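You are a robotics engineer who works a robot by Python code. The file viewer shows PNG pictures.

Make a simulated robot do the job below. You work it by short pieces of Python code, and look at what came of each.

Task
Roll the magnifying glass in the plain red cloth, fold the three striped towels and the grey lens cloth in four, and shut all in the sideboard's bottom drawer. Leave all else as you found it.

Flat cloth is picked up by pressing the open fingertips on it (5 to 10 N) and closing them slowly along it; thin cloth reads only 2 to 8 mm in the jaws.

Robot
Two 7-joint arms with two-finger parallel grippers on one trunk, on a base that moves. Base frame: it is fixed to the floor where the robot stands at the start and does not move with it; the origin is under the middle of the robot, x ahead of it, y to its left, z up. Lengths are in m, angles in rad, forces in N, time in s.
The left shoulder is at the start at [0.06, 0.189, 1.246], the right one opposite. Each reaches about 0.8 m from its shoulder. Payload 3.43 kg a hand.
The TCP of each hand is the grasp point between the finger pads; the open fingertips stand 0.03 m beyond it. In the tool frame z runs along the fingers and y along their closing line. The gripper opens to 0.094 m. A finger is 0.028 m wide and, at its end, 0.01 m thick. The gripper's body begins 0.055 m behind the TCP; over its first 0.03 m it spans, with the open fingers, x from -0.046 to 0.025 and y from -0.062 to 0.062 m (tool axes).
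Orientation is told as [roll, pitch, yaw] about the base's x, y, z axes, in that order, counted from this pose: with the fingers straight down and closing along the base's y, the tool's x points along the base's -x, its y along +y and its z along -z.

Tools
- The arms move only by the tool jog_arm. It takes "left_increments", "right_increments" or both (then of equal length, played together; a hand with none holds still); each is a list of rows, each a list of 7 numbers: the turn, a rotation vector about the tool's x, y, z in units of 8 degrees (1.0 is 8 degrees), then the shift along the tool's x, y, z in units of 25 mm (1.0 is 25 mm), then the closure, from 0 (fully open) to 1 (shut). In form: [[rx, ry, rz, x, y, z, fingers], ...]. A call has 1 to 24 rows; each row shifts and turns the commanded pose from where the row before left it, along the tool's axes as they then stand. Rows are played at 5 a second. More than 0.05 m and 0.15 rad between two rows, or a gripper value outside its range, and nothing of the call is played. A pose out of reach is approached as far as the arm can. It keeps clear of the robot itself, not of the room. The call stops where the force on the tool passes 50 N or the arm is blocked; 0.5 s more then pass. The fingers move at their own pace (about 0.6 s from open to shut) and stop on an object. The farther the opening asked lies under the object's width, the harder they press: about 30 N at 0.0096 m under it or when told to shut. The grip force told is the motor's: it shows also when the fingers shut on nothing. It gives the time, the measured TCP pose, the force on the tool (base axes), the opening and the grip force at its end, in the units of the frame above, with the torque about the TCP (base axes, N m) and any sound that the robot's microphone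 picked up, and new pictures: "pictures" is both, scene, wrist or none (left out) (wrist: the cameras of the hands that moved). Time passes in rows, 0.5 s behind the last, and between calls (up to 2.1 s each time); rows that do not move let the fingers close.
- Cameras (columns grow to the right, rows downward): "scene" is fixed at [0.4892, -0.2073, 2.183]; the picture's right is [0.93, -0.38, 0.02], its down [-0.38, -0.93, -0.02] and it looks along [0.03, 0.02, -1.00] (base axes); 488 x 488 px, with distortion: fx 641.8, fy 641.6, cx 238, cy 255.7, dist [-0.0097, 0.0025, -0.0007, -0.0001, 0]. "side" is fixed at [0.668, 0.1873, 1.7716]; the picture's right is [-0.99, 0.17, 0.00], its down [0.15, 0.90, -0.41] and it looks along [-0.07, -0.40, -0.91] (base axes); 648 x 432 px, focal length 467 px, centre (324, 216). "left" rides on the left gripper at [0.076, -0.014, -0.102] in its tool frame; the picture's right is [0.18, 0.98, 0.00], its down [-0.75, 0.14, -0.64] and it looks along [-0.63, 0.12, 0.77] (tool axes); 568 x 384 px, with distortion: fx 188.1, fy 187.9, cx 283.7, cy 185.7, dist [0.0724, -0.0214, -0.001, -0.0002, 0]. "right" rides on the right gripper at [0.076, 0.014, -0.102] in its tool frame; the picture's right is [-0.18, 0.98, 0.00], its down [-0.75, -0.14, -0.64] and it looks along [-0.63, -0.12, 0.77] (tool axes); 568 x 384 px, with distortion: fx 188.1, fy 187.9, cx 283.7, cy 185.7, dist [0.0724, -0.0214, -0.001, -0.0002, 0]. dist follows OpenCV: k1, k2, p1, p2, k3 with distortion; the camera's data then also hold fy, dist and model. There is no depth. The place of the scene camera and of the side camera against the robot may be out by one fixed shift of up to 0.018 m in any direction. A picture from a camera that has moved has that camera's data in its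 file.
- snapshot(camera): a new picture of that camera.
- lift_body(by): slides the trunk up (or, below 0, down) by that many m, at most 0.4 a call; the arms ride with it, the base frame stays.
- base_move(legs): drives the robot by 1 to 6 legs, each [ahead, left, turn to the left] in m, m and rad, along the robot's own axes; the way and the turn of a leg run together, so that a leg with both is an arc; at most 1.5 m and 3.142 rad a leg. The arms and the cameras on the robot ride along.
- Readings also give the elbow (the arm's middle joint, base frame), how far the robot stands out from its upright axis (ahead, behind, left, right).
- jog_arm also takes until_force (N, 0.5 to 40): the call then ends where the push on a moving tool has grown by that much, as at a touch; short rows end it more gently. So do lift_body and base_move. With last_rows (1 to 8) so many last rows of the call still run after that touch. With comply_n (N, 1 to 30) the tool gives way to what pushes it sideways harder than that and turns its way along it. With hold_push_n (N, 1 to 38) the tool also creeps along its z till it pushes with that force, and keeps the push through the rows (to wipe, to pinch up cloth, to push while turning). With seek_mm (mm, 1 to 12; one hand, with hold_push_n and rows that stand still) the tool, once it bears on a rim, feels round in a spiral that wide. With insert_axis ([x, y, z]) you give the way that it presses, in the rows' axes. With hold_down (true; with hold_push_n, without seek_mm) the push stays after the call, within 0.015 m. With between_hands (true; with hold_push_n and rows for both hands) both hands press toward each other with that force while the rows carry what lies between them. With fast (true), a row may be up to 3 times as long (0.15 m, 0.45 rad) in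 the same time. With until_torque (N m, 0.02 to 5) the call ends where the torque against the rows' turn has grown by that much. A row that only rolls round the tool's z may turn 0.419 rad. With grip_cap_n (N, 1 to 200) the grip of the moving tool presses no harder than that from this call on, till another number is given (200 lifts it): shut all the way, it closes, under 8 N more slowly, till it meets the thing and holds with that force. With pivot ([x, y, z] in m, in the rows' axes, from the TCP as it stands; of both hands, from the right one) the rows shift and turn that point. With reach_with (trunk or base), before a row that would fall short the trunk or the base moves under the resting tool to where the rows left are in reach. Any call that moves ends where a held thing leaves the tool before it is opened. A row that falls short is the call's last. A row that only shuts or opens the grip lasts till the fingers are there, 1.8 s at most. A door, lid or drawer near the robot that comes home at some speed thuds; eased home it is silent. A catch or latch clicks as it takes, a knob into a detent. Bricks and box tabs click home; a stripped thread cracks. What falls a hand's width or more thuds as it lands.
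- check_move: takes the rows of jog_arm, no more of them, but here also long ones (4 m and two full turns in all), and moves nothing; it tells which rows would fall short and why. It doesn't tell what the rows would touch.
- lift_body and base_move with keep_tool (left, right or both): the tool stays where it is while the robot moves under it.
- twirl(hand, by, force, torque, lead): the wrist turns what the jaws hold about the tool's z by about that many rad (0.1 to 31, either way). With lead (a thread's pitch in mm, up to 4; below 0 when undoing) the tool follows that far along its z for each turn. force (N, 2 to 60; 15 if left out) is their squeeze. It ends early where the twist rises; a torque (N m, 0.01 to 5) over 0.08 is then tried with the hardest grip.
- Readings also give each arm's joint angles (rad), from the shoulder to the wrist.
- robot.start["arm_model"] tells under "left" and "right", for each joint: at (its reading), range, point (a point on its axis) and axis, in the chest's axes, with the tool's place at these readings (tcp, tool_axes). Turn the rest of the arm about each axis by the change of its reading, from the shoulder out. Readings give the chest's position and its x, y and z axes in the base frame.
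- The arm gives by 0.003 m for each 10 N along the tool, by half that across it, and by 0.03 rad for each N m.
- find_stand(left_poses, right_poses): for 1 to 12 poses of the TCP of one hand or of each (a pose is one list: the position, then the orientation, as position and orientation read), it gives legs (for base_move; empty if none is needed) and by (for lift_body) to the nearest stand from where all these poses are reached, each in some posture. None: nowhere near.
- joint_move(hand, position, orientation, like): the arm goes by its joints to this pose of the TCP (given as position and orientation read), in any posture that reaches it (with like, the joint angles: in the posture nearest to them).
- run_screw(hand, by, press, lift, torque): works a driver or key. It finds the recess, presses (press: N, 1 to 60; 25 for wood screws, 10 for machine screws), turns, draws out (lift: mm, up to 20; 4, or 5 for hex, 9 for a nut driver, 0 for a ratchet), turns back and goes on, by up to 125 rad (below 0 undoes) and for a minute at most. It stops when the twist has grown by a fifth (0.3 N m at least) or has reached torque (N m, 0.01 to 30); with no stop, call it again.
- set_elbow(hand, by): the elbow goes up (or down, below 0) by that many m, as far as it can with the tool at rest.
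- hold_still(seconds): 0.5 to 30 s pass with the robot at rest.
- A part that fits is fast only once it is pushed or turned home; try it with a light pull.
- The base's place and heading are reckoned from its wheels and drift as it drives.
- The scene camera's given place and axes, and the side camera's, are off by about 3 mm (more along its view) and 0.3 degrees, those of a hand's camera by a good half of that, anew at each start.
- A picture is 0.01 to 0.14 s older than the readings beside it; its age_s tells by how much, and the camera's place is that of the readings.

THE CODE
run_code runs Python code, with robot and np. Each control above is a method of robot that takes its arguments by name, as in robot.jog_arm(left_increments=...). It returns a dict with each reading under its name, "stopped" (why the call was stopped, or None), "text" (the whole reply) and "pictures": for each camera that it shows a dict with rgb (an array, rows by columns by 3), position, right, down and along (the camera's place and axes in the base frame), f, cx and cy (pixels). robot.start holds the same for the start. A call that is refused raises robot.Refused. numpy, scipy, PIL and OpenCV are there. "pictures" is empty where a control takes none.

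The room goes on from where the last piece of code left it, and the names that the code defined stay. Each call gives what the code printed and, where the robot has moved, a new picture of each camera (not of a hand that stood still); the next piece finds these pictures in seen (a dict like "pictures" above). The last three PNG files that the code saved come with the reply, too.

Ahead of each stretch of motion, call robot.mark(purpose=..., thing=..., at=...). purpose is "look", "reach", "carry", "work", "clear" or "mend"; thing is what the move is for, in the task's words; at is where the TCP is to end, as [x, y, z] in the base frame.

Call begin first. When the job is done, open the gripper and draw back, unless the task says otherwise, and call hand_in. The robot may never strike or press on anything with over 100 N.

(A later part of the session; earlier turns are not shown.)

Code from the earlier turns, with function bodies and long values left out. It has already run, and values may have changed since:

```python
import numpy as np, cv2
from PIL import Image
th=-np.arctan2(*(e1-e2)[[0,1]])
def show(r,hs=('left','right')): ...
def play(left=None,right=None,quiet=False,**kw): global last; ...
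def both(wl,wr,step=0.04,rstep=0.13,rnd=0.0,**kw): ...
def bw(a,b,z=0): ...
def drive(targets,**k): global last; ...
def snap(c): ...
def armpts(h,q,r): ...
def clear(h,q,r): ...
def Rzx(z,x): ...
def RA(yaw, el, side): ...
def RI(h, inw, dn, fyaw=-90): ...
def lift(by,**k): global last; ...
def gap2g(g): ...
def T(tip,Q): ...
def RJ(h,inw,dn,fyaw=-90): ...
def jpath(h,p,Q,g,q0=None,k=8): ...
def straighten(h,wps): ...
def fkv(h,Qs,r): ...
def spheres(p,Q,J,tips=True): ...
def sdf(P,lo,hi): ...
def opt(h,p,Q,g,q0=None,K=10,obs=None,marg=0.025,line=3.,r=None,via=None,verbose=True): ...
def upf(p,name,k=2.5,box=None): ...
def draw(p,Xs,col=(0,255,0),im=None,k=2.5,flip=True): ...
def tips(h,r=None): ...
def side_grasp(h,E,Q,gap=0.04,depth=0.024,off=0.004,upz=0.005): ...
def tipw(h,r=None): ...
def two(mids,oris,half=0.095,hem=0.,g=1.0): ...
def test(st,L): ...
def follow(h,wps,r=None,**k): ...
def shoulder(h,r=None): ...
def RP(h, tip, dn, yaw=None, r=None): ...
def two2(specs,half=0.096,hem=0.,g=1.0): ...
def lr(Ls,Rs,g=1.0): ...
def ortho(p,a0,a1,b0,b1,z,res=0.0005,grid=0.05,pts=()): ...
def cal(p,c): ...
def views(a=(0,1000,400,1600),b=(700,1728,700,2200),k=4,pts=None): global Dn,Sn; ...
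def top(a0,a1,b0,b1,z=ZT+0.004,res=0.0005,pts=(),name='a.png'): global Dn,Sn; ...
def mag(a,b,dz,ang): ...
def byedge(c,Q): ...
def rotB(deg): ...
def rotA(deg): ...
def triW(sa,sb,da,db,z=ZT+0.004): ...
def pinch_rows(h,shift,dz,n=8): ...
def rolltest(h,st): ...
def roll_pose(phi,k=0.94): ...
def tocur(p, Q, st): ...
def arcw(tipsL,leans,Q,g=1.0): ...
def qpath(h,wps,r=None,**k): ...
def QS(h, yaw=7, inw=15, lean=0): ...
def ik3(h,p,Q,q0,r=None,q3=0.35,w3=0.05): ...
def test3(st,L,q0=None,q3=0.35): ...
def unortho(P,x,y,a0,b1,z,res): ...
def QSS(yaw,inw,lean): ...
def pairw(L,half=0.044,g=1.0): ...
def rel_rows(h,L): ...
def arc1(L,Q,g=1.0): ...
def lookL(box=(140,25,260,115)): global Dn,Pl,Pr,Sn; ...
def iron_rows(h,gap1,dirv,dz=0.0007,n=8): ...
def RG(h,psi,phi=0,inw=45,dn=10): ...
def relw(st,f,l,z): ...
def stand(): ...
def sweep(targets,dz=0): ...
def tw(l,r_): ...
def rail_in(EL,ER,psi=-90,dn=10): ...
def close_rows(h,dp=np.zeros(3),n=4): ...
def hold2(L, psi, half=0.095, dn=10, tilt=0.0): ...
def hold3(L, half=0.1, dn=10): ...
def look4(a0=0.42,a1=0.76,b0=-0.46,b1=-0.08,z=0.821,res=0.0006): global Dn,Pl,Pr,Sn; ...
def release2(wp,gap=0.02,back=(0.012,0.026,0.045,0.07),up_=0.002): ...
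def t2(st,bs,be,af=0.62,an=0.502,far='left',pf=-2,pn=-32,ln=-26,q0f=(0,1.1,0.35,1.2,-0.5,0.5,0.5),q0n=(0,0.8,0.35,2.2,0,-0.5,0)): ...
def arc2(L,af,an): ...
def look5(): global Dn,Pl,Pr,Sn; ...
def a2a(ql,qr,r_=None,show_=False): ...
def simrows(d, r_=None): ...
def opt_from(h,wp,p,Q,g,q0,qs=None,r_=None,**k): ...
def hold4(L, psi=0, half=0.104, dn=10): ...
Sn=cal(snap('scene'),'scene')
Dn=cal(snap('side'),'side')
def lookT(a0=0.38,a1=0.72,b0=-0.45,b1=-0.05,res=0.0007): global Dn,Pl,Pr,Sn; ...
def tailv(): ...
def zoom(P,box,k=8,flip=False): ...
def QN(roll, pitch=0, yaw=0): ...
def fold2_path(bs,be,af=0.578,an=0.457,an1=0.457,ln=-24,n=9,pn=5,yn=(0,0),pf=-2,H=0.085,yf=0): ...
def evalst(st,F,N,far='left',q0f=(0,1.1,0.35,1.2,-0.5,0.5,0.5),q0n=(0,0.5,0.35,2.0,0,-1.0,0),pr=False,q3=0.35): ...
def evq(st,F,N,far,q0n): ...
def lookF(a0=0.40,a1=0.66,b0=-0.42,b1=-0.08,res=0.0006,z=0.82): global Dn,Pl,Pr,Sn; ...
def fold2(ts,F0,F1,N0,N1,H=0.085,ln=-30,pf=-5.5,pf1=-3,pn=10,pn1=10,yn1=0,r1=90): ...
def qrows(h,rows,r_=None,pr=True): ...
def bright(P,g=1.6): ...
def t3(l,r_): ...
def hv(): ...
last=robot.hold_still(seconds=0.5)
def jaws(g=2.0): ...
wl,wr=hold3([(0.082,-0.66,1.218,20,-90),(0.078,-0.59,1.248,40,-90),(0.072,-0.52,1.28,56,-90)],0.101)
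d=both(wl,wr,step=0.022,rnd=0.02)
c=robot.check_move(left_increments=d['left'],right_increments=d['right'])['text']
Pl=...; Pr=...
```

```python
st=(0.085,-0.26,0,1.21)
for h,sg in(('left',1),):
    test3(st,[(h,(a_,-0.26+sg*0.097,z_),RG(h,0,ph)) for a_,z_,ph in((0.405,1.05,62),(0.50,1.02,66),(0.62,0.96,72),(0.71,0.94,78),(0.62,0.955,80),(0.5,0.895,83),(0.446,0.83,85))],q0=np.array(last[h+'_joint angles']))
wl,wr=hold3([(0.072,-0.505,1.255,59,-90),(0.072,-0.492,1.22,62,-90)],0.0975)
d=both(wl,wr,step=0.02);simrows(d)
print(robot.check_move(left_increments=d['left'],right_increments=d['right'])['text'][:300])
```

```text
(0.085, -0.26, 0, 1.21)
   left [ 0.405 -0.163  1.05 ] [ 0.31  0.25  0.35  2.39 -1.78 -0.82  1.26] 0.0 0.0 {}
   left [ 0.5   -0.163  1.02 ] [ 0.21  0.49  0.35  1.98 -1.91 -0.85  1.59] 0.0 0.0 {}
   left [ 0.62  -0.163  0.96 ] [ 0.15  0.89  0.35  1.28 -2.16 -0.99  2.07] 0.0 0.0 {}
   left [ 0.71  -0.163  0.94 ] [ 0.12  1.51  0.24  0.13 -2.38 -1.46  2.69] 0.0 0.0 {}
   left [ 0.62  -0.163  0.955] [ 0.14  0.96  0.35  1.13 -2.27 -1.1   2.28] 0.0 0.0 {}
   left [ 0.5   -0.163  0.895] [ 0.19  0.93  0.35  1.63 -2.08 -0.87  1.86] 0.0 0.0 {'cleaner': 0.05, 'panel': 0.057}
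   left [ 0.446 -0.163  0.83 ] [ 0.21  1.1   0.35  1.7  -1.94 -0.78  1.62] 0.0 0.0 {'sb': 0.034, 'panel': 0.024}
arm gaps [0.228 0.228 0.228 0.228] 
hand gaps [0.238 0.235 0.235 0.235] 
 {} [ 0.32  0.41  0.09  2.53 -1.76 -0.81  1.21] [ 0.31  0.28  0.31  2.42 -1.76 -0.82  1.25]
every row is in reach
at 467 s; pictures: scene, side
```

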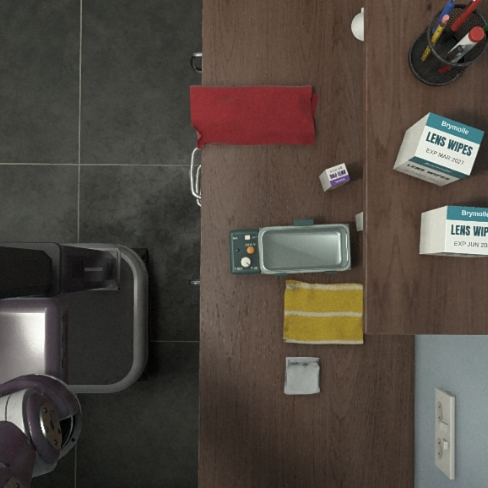

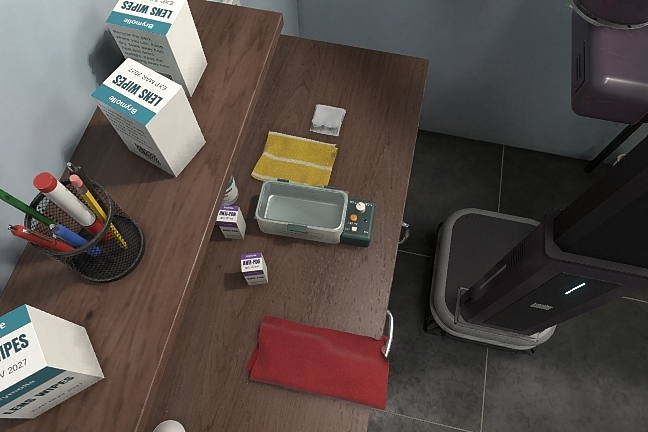

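```python
robot.mark(purpose='carry',thing='green striped towel',at=[float(x) for x in bw(0.69,-0.26,0.96)])
play(**d)
sweep([(0.09,-0.26,th)])
drive([(0.09,-0.26,th)])
lookT(a0=0.36,a1=0.84,b0=-0.5,b1=0.0,res=0.001)
```

```text
t 469.5 stopped None base [-0.0004, -0.1864, -1.967] chest z 1.3778
  left W [ 0.1908 -0.4875  1.2407] o [-0.738 -0.365 -2.094] F [-2.1, 0.7, 0.8] gap 0.0024 gf 16.8
  right W [-0.0473 -0.4884  1.2404] o [ 0.73  -0.365 -1.838] F [1.5, -1.4, -0.2] gap 0.0118 gf 29.8
{'rrail': 0.09, 'base-sb': 0.099}
[[ 0.0833 -0.0549  1.5693]]
t 474.1 stopped None base [-0.0205, -0.2731, -0.39] chest z 1.3774
  left W [ 0.4037 -0.1345  1.2409] o [-0.738 -0.365 -0.518] F [-0.5, -2.0, 0.6] gap 0.0024 gf 16.8
  right W [ 0.4056 -0.3728  1.2408] o [ 0.73  -0.365 -0.26 ] F [1.3, 1.4, -0.3] gap 0.0113 gf 28.0
base W [ 0.0869 -0.2597] 0.00774907899904842
[ 0.4092 -0.1555  1.2202] [ 0.4107 -0.3519  1.2199]
at 475 s; pictures: scene, right, left, side, a.png, b.png
```

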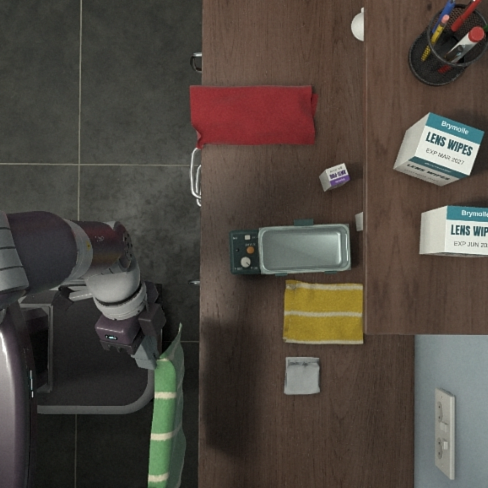

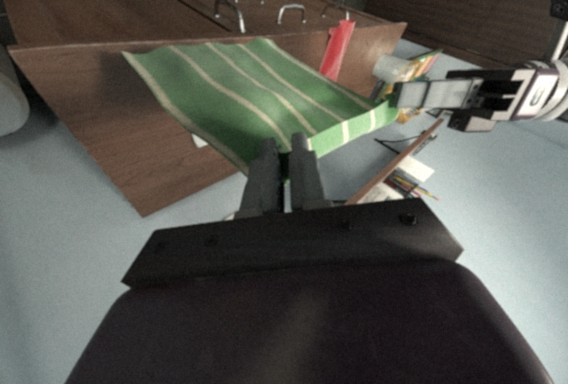

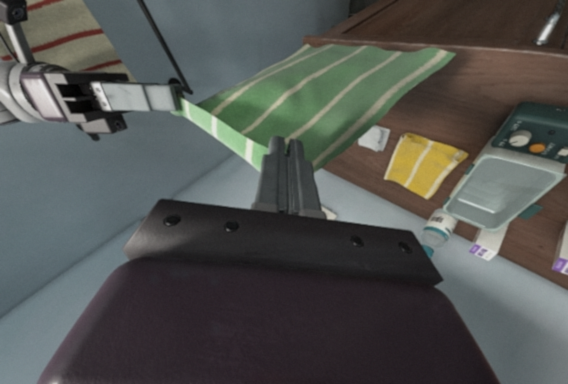

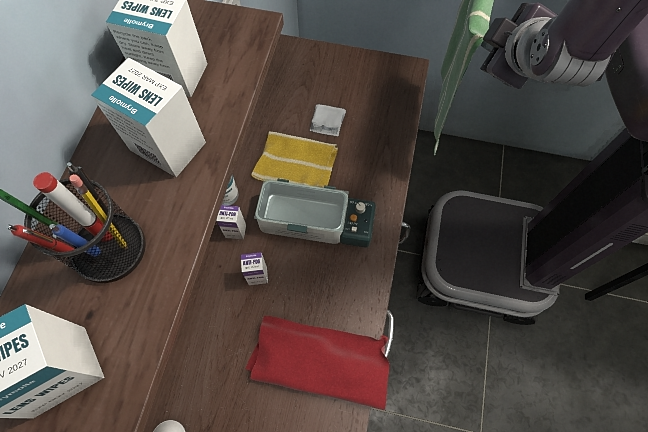

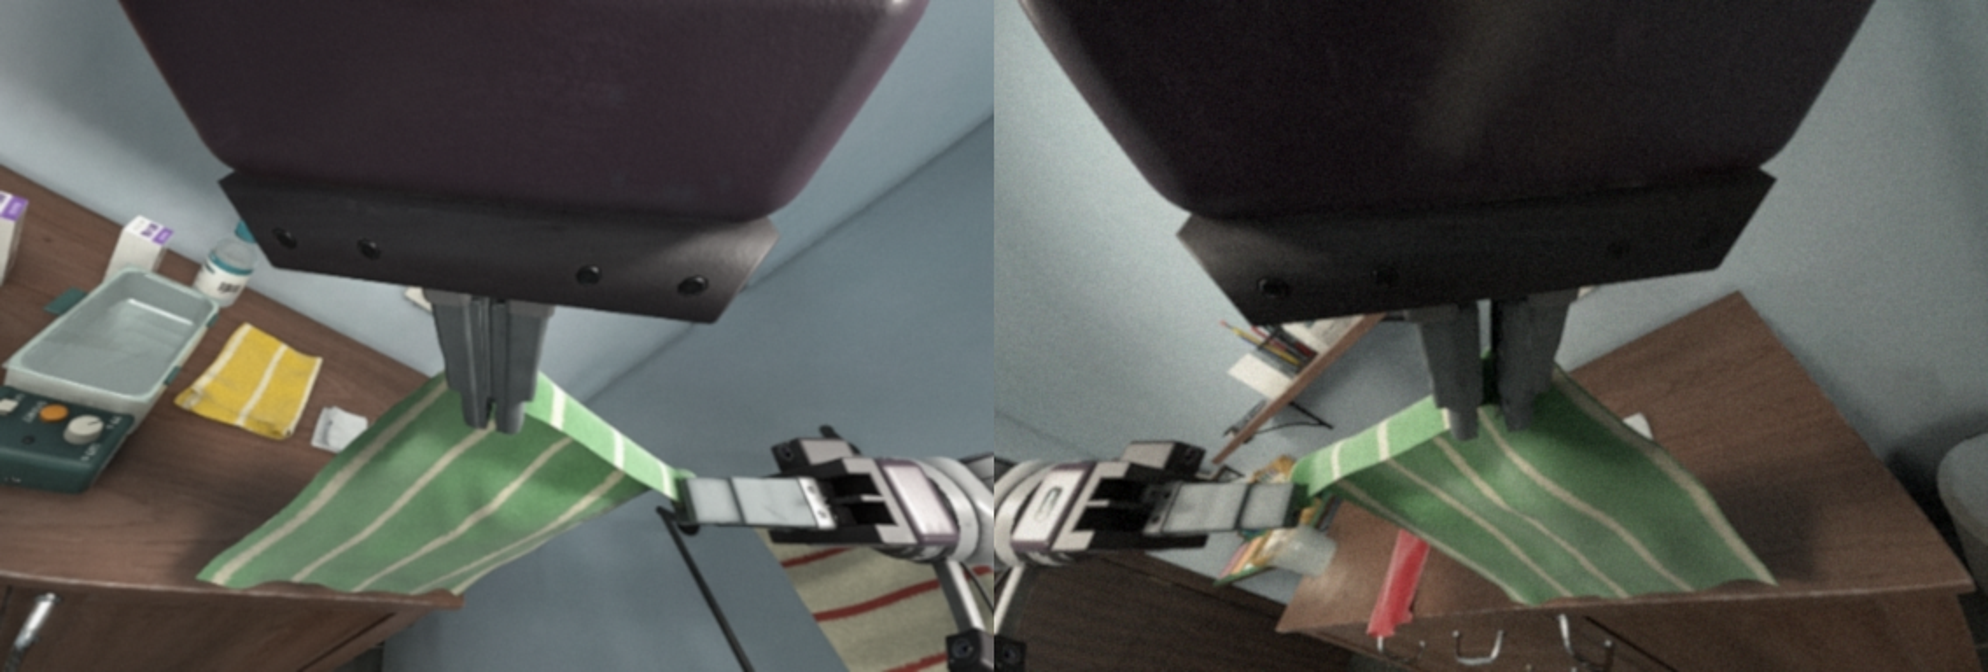

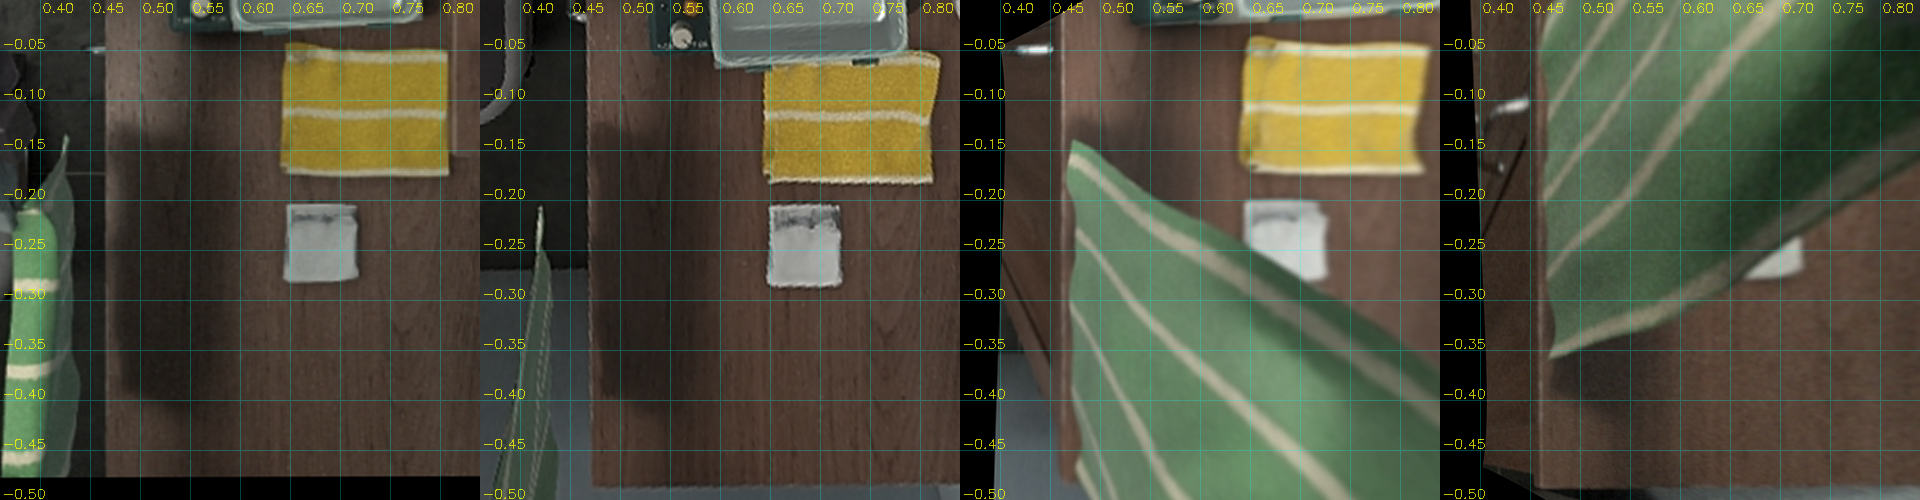

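```python
BLc=t3((455,53.5),(262.5,37.5));BRc=t3((304,44),(121,52))
hangL,hangR=tipw('left')[2]-BLc[2],tipw('right')[2]-BRc[2];print(hangL,hangR)
lift(-0.2)
bc=-0.258;hf=0.0965
wl,wr=hold4([(0.47,bc,1.01,66,0,0),(0.56,bc,0.98,70,0,0),(0.62,bc,0.955,73,0,0),(0.66,bc,0.94,76,0,0)],half=hf)
d=both(wl,wr,step=0.02,rnd=0.03);print(len(d['left']));simrows(d)
c=robot.check_move(left_increments=d['left'],right_increments=d['right'])['text'];print(c[:300])
```

```text
[ 0.4337 -0.1243  0.9197] [0.0045, 0.0045]
[ 0.4355 -0.3787  0.9336] [0.0015, 0.0015]
0.30044845304224643 0.28629926038476394
t 477.6 stopped None base [-0.0206, -0.2731, -0.39] chest z 1.1782
  left W [ 0.4034 -0.1355  1.0416] o [-0.737 -0.365 -0.518] F [0.2, -0.5, 0.5] gap 0.0024 gf 16.3
  right W [ 0.4053 -0.3728  1.0415] o [ 0.732 -0.365 -0.262] F [0.7, 0.4, -0.1] gap 0.0113 gf 28.6
14
arm gaps [0.228 0.228 0.228 0.228 0.228 0.228 0.228 0.228 0.228 0.228 0.228 0.228
 0.228 0.228] 
hand gaps [0.236 0.235 0.234 0.234 0.233 0.233 0.233 0.233 0.233 0.233 0.233 0.233
 0.233 0.233] 
 {} [ 0.13  1.26 -0.22  1.32 -2.26 -1.11  2.29] [ 0.15  1.16 -0.03  1.23 -2.26 -1.11  2.28]
every row is in reach
at 478 s; pictures: scene, right, left, side
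```

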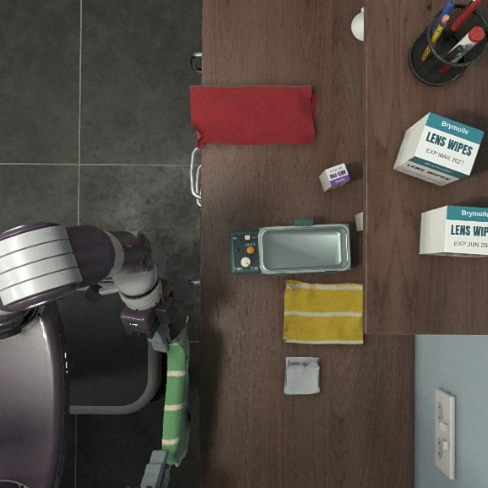

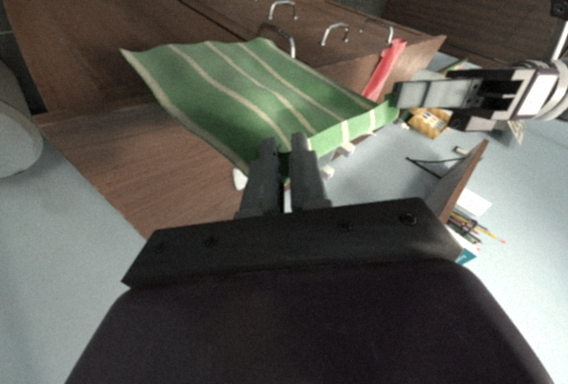

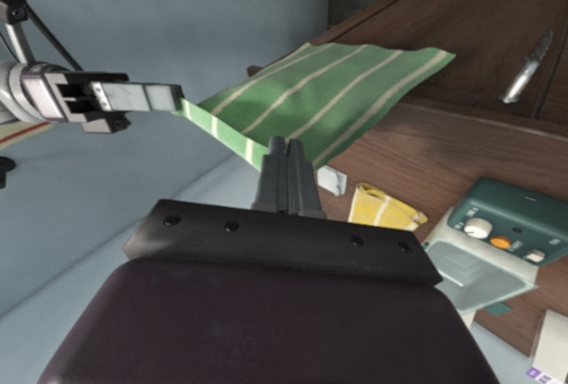

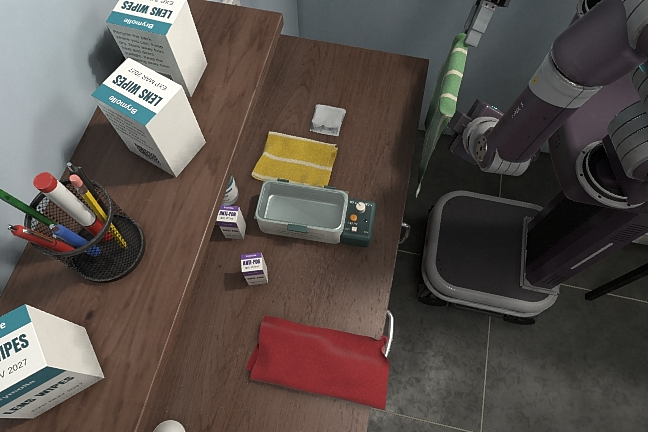

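```python
wl,wr=hold4([(0.47,bc,1.005,66,0,0.002),(0.56,bc,0.965,70,0.001,0.002),(0.62,bc,0.93,74,0.002,0.002),(0.662,bc,0.905,77,0.002,0.002)],half=hf)
d=both(wl,wr,step=0.02,rnd=0.03);print(len(d['left']));simrows(d)
play(**d);lookT()
def tailv():
    Image.fromarray(np.hstack([ortho(P,0.42,0.50,-0.44,-0.06,0.82,0.0004,grid=0.02) for P in(Sn,Dn)])).rotate(90,expand=True).resize((1710,720),Image.BICUBIC).save('c.png')
tailv()
```

```text
15
arm gaps [0.228 0.228 0.228 0.228 0.228 0.228 0.228 0.228 0.228 0.228 0.228 0.228
 0.228 0.228 0.228] 
hand gaps [0.236 0.235 0.234 0.234 0.233 0.233 0.233 0.233 0.233 0.234 0.234 0.234
 0.234 0.234 0.234] 
 {'lcleaner': 0.04} [ 0.13  1.36 -0.22  1.23 -2.27 -1.11  2.3 ] [ 0.14  1.26 -0.02  1.16 -2.26 -1.1   2.27]
t 481.9 stopped None base [-0.0206, -0.2731, -0.39] chest z 1.1771
  left W [ 0.6659 -0.1404  0.9279] o [-0.764 -0.101 -0.523] F [0.2, 0.4, 0.5] gap 0.0024 gf 16.5
  right W [ 0.6614 -0.3747  0.9231] o [ 0.768 -0.099 -0.27 ] F [0.3, -0.8, -0.4] gap 0.0113 gf 28.6
[ 0.6655 -0.1613  0.9063] [ 0.6608 -0.3537  0.9016]
at 482 s; pictures: scene, right, left, side, a.png, b.png, c.png
```

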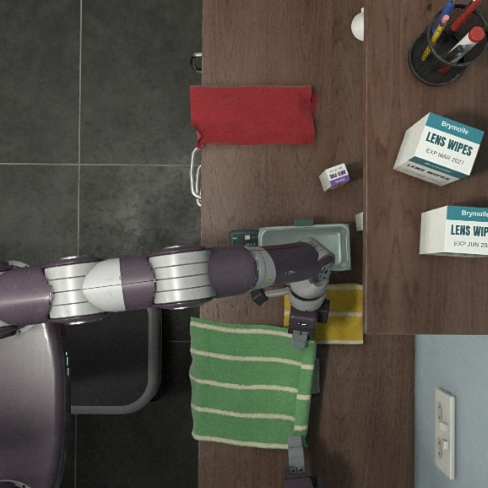

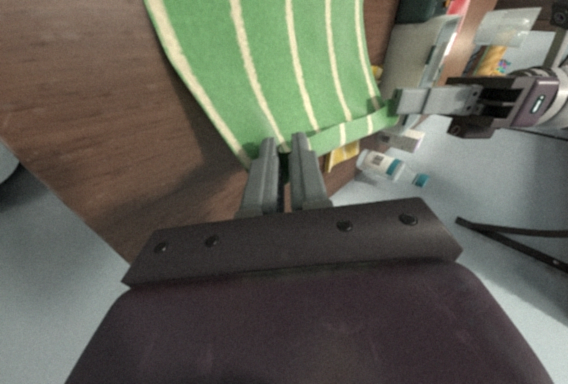

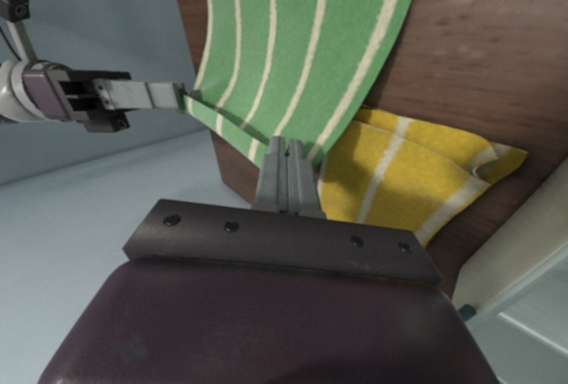

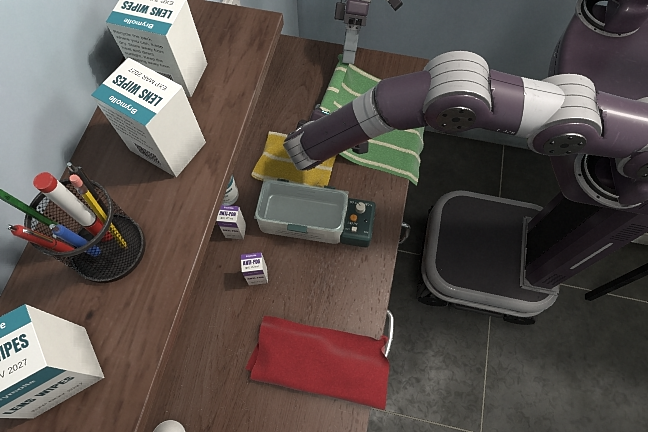

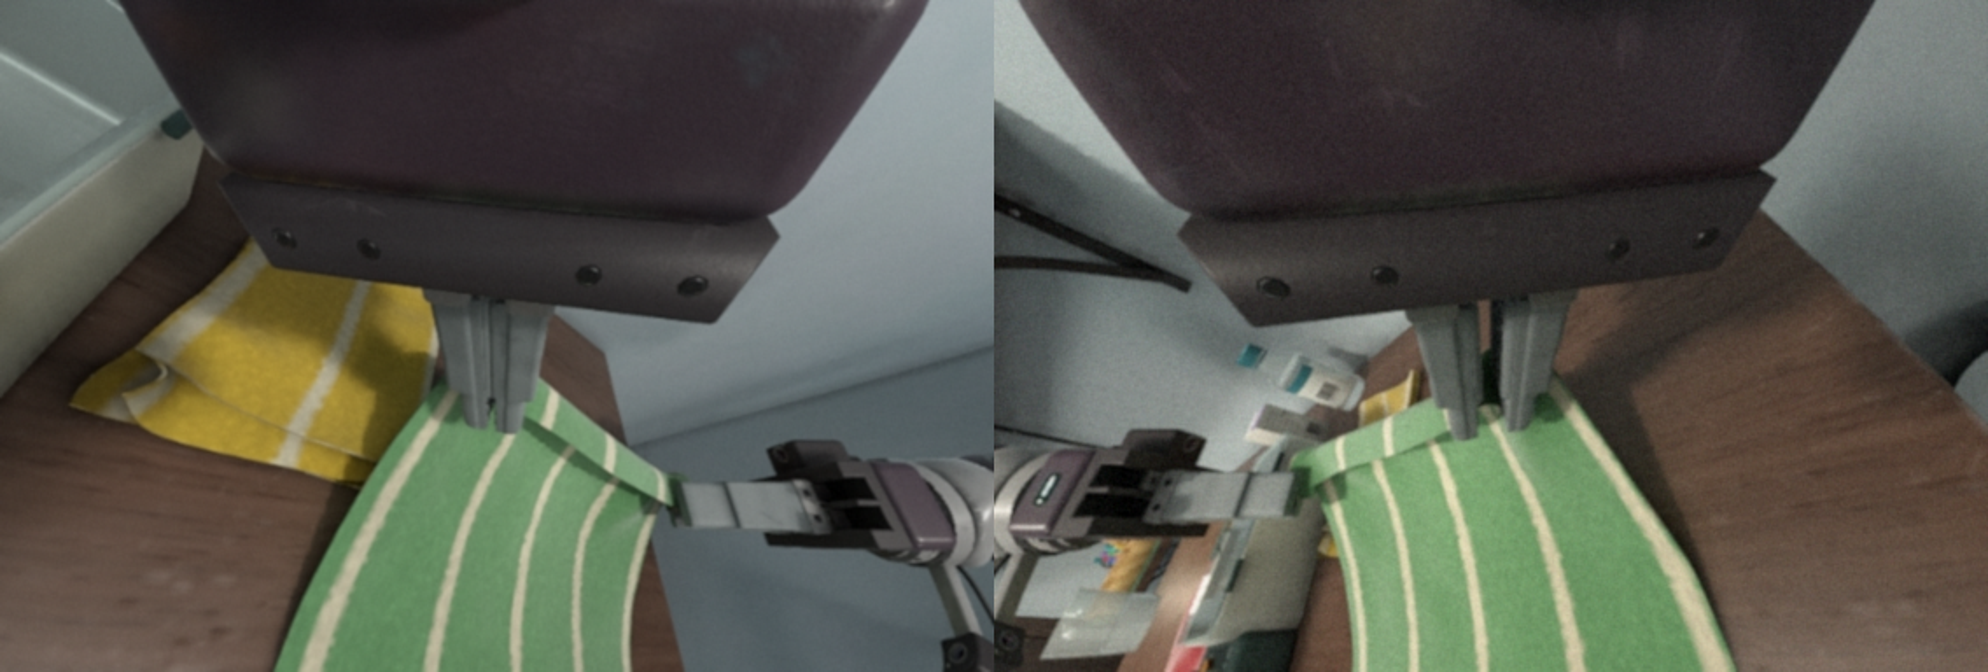

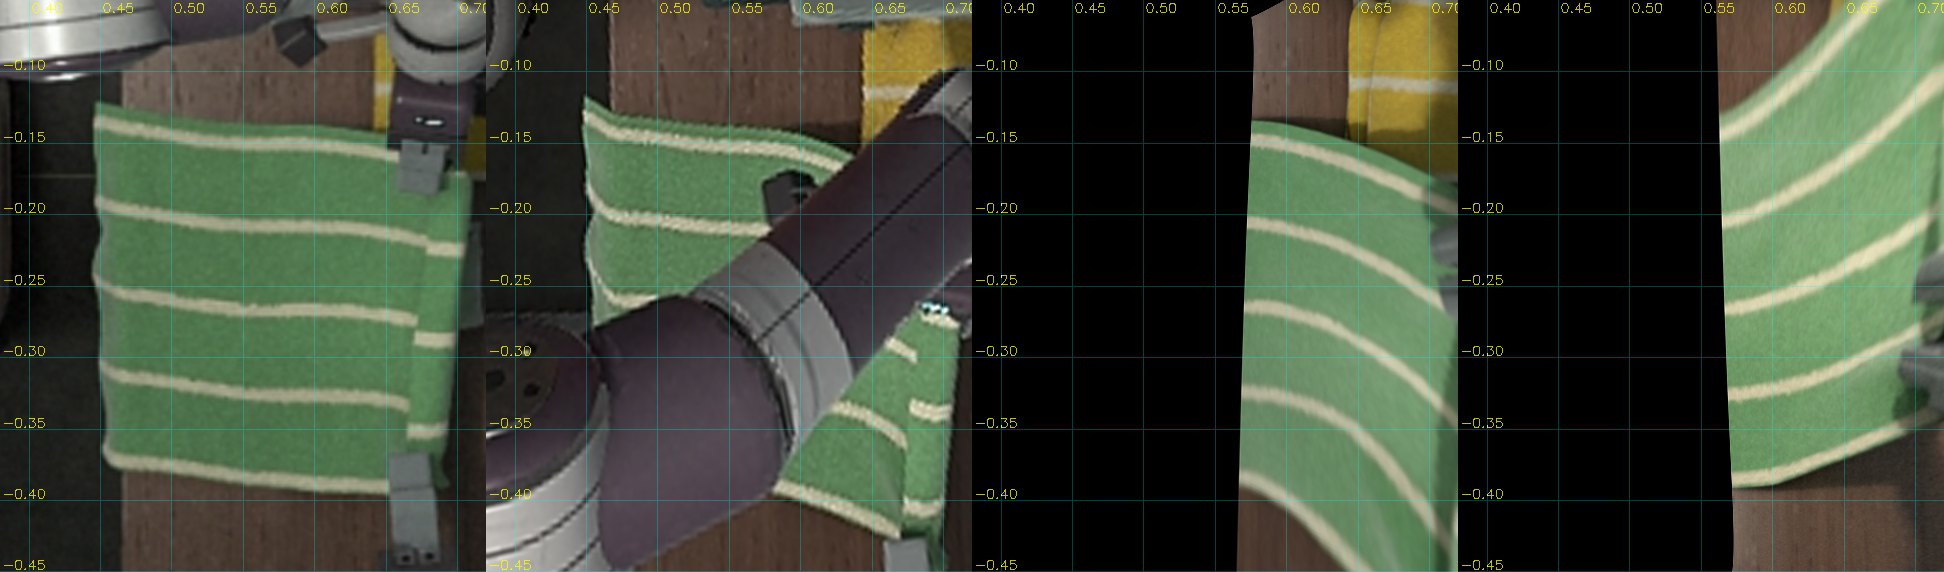

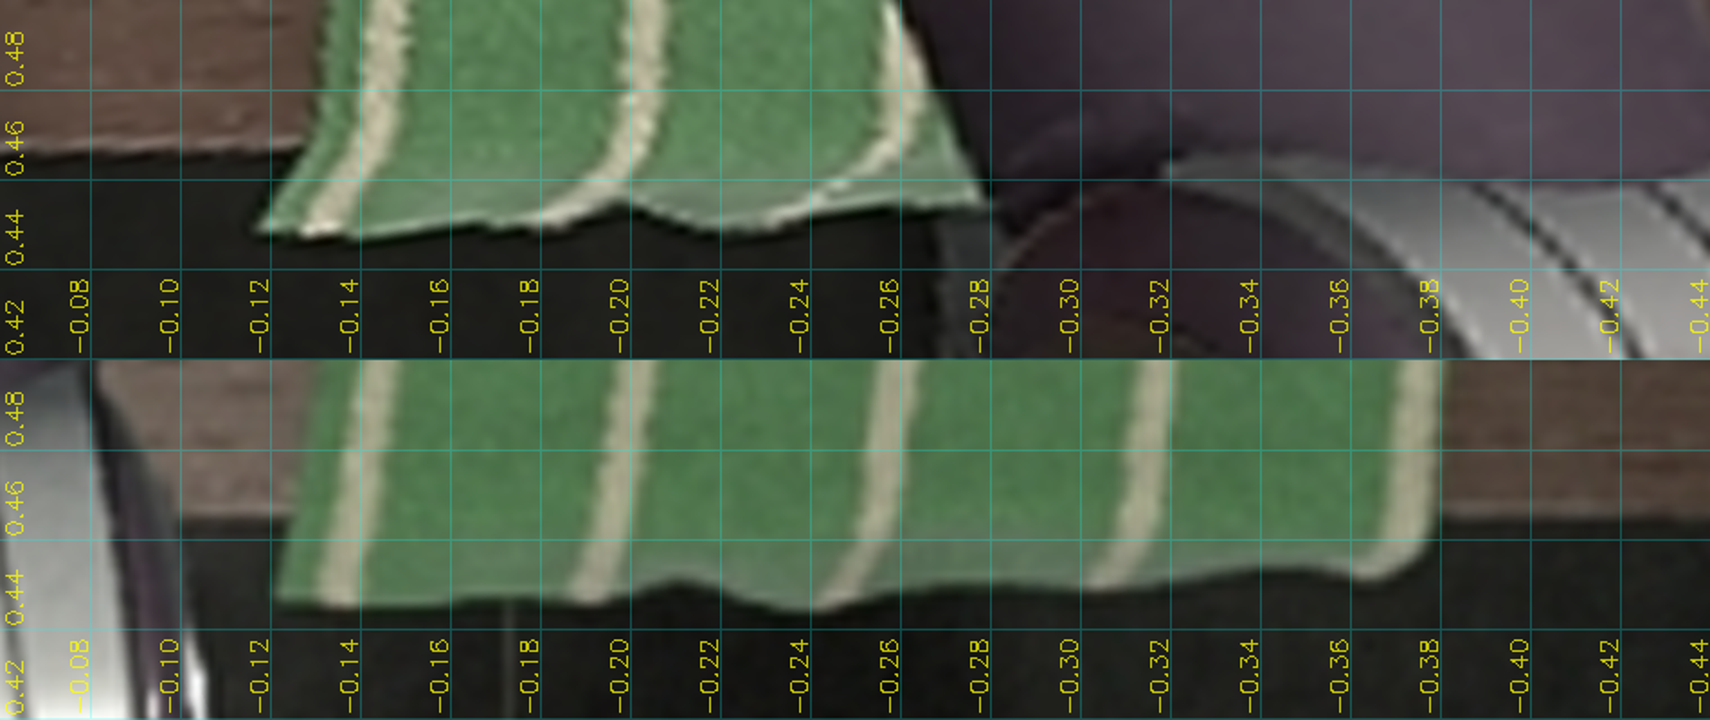

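```python
wl,wr=hold4([(0.672,-0.249,0.907,77,-0.007,-0.001)],half=hf)
play(**both(wl,wr,step=0.007));lookT();tailv()
```

```text
t 483.8 stopped None base [-0.0205, -0.2731, -0.39] chest z 1.1771
  left W [ 0.665  -0.1316  0.9277] o [-0.766 -0.102 -0.522] F [0.9, 0.4, 0.2] gap 0.0024 gf 16.5
  right W [ 0.6784 -0.367   0.9308] o [ 0.757 -0.106 -0.278] F [0.1, -0.7, -0.4] gap 0.0113 gf 28.2
[ 0.6646 -0.1525  0.9062] [ 0.6782 -0.3462  0.9091]
at 484 s; pictures: scene, right, left, side, a.png, b.png, c.png
```

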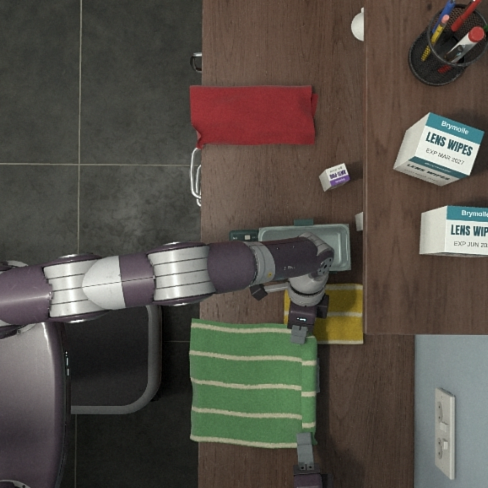

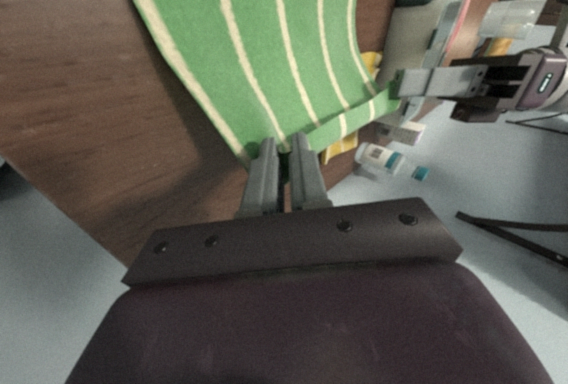

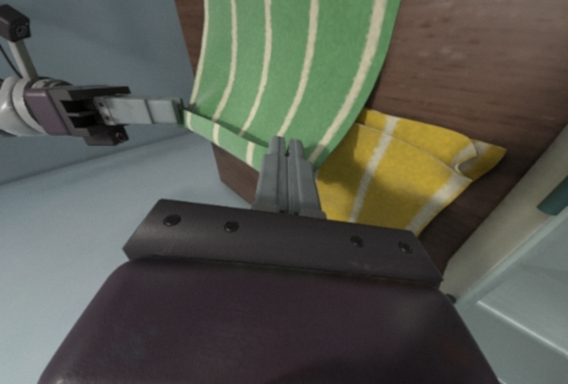

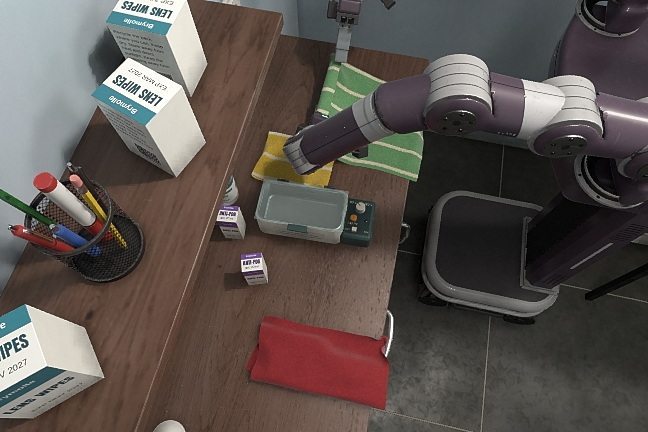

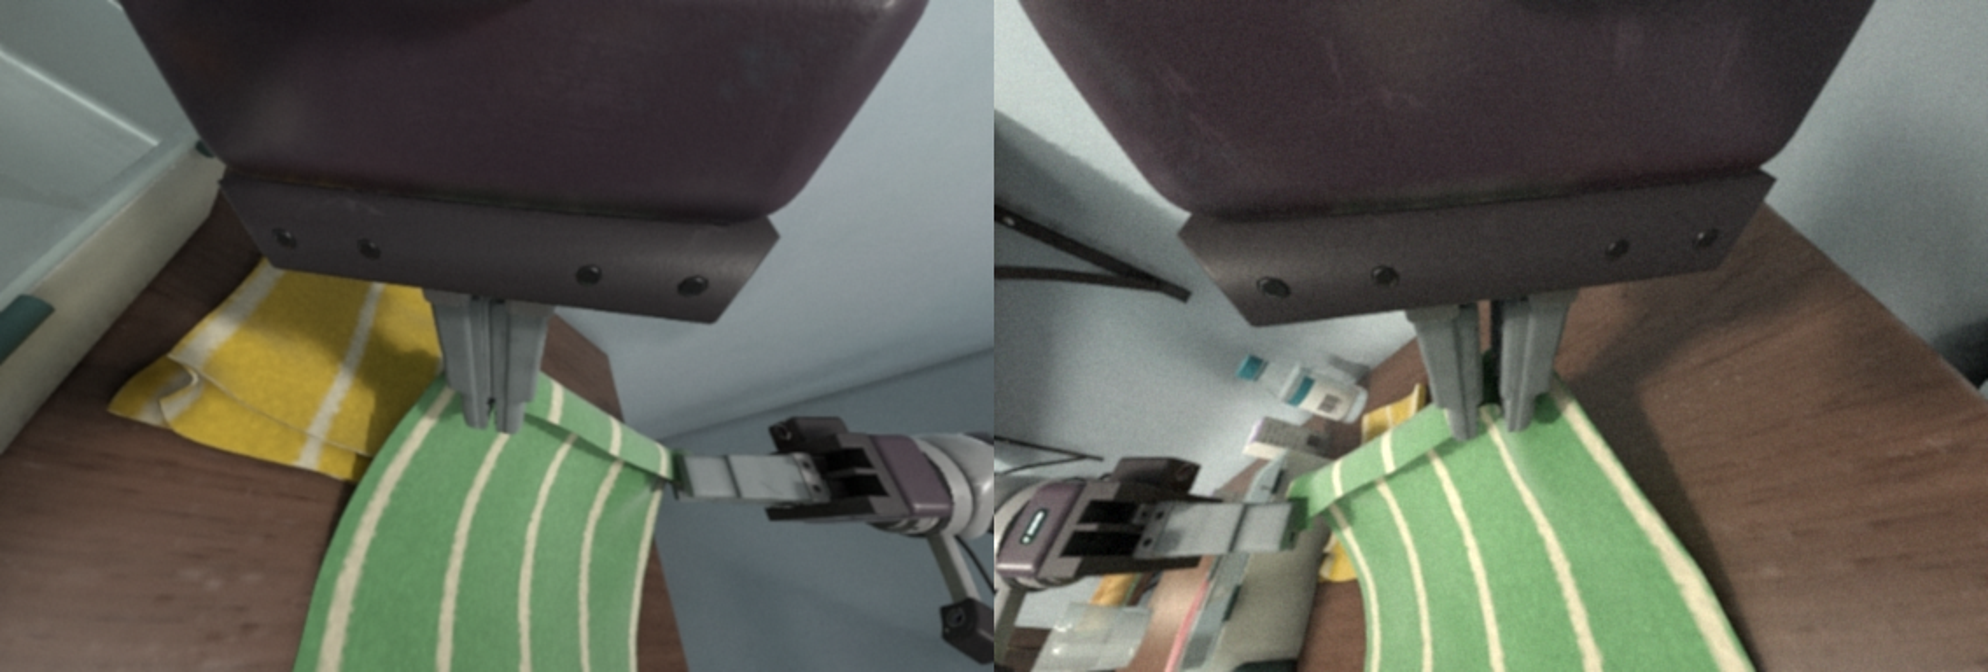

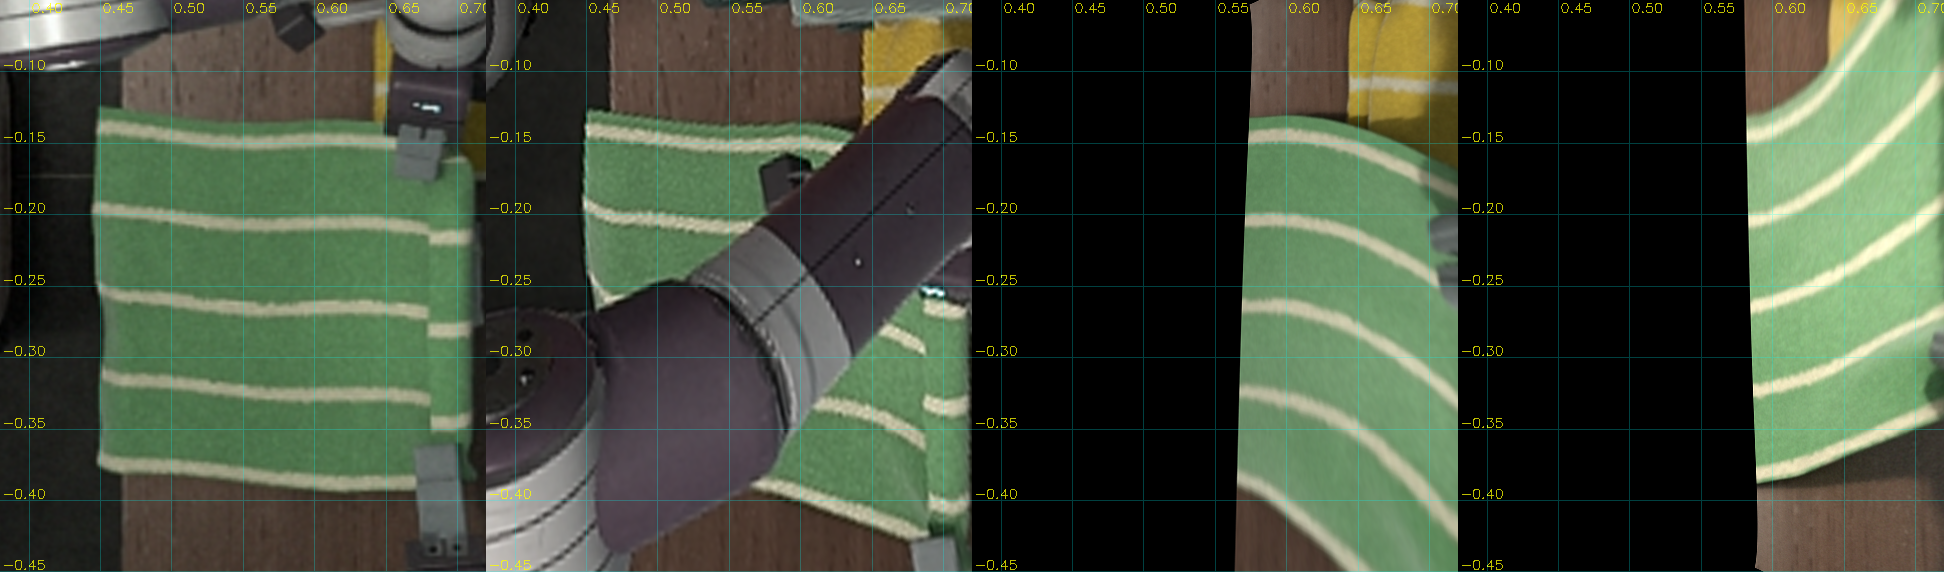

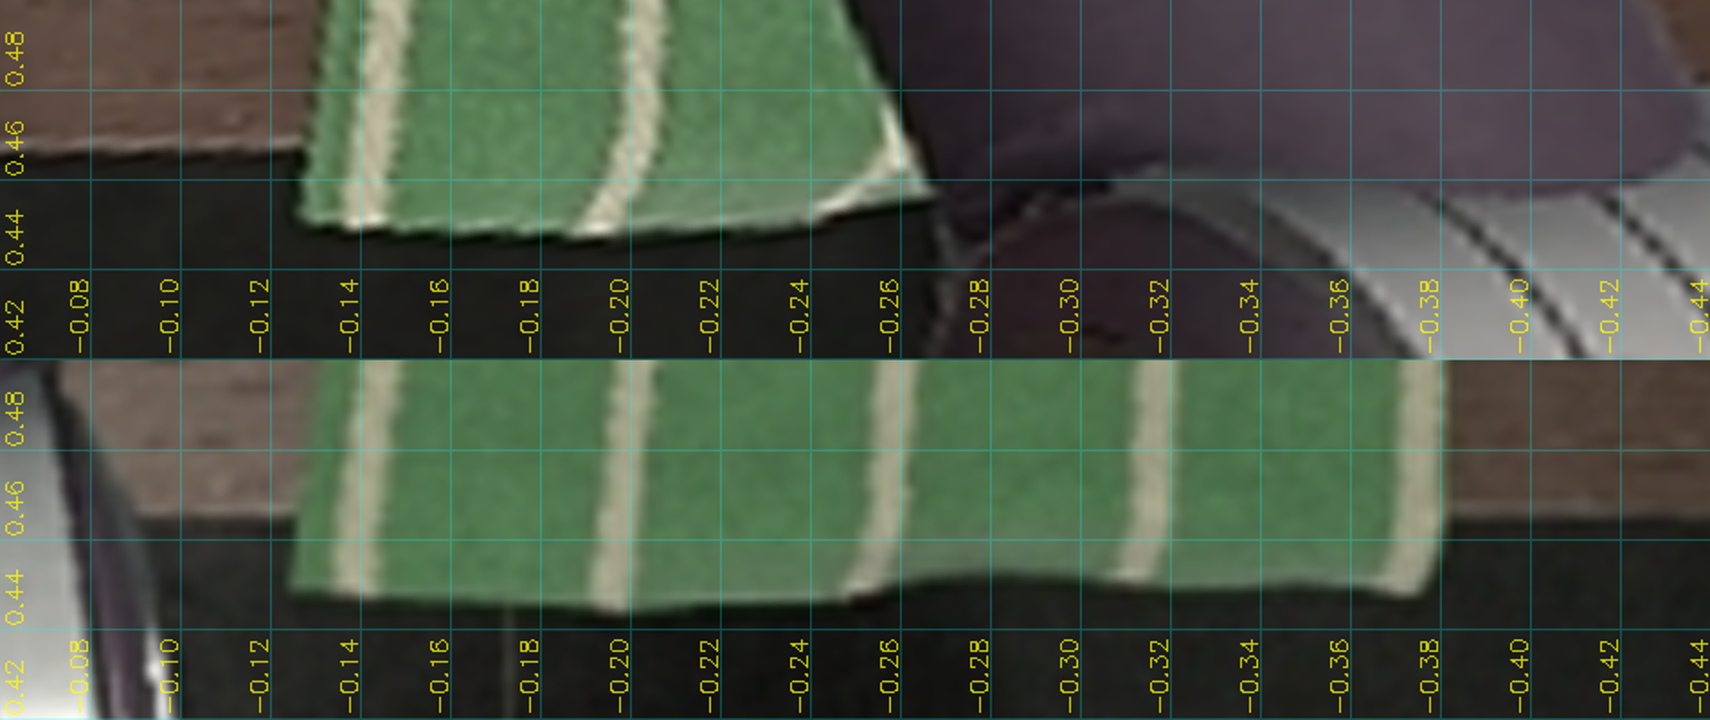

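```python
robot.mark(purpose='work',thing='green striped towel',at=[float(x) for x in bw(0.446,-0.24,0.855)])
wl,wr=hold4([(0.645,-0.248,0.927,78,-0.006,0),(0.61,-0.246,0.938,79,-0.005,0),(0.55,-0.243,0.925,81,-0.003,0),(0.495,-0.241,0.885,83,-0.001,0),(0.468,-0.24,0.858,84,0,0)],half=hf)
d=both(wl,wr,step=0.02);print(len(d['left']));simrows(d)
c=robot.check_move(left_increments=d['left'],right_increments=d['right'])['text'];print(c[:300])
if 'would fall short' not in c: play(**d);lookT(res=0.0006,a0=0.40,a1=0.68,b0=-0.42,b1=-0.08)
```

```text
12
arm gaps [0.228 0.228 0.228 0.228 0.228 0.228 0.228 0.228 0.228 0.228 0.228 0.228] 
hand gaps [0.234 0.234 0.233 0.233 0.233 0.233 0.233 0.233 0.233 0.233 0.233 0.233] 
 {'lcleaner': 0.039, 'lpanel': 0.019} [ 0.25  1.05  0.08  1.91 -2.05 -0.82  1.71] [ 0.16  0.92  0.32  1.81 -1.95 -0.81  1.71]
every row is in reach
t 487.4 stopped None base [-0.0206, -0.2731, -0.39] chest z 1.1772
  left W [ 0.4709 -0.1224  0.8789] o [-0.782  0.014 -0.522] F [0.9, 0.6, -0.1] gap 0.0024 gf 16.5
  right W [ 0.4713 -0.3571  0.8793] o [ 0.787  0.019 -0.272] F [0.4, -0.7, -0.4] gap 0.0113 gf 28.7
[ 0.4679 -0.1433  0.8576] [ 0.4683 -0.3361  0.8581]
at 487 s; pictures: scene, right, left, side, a.png, b.png
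```

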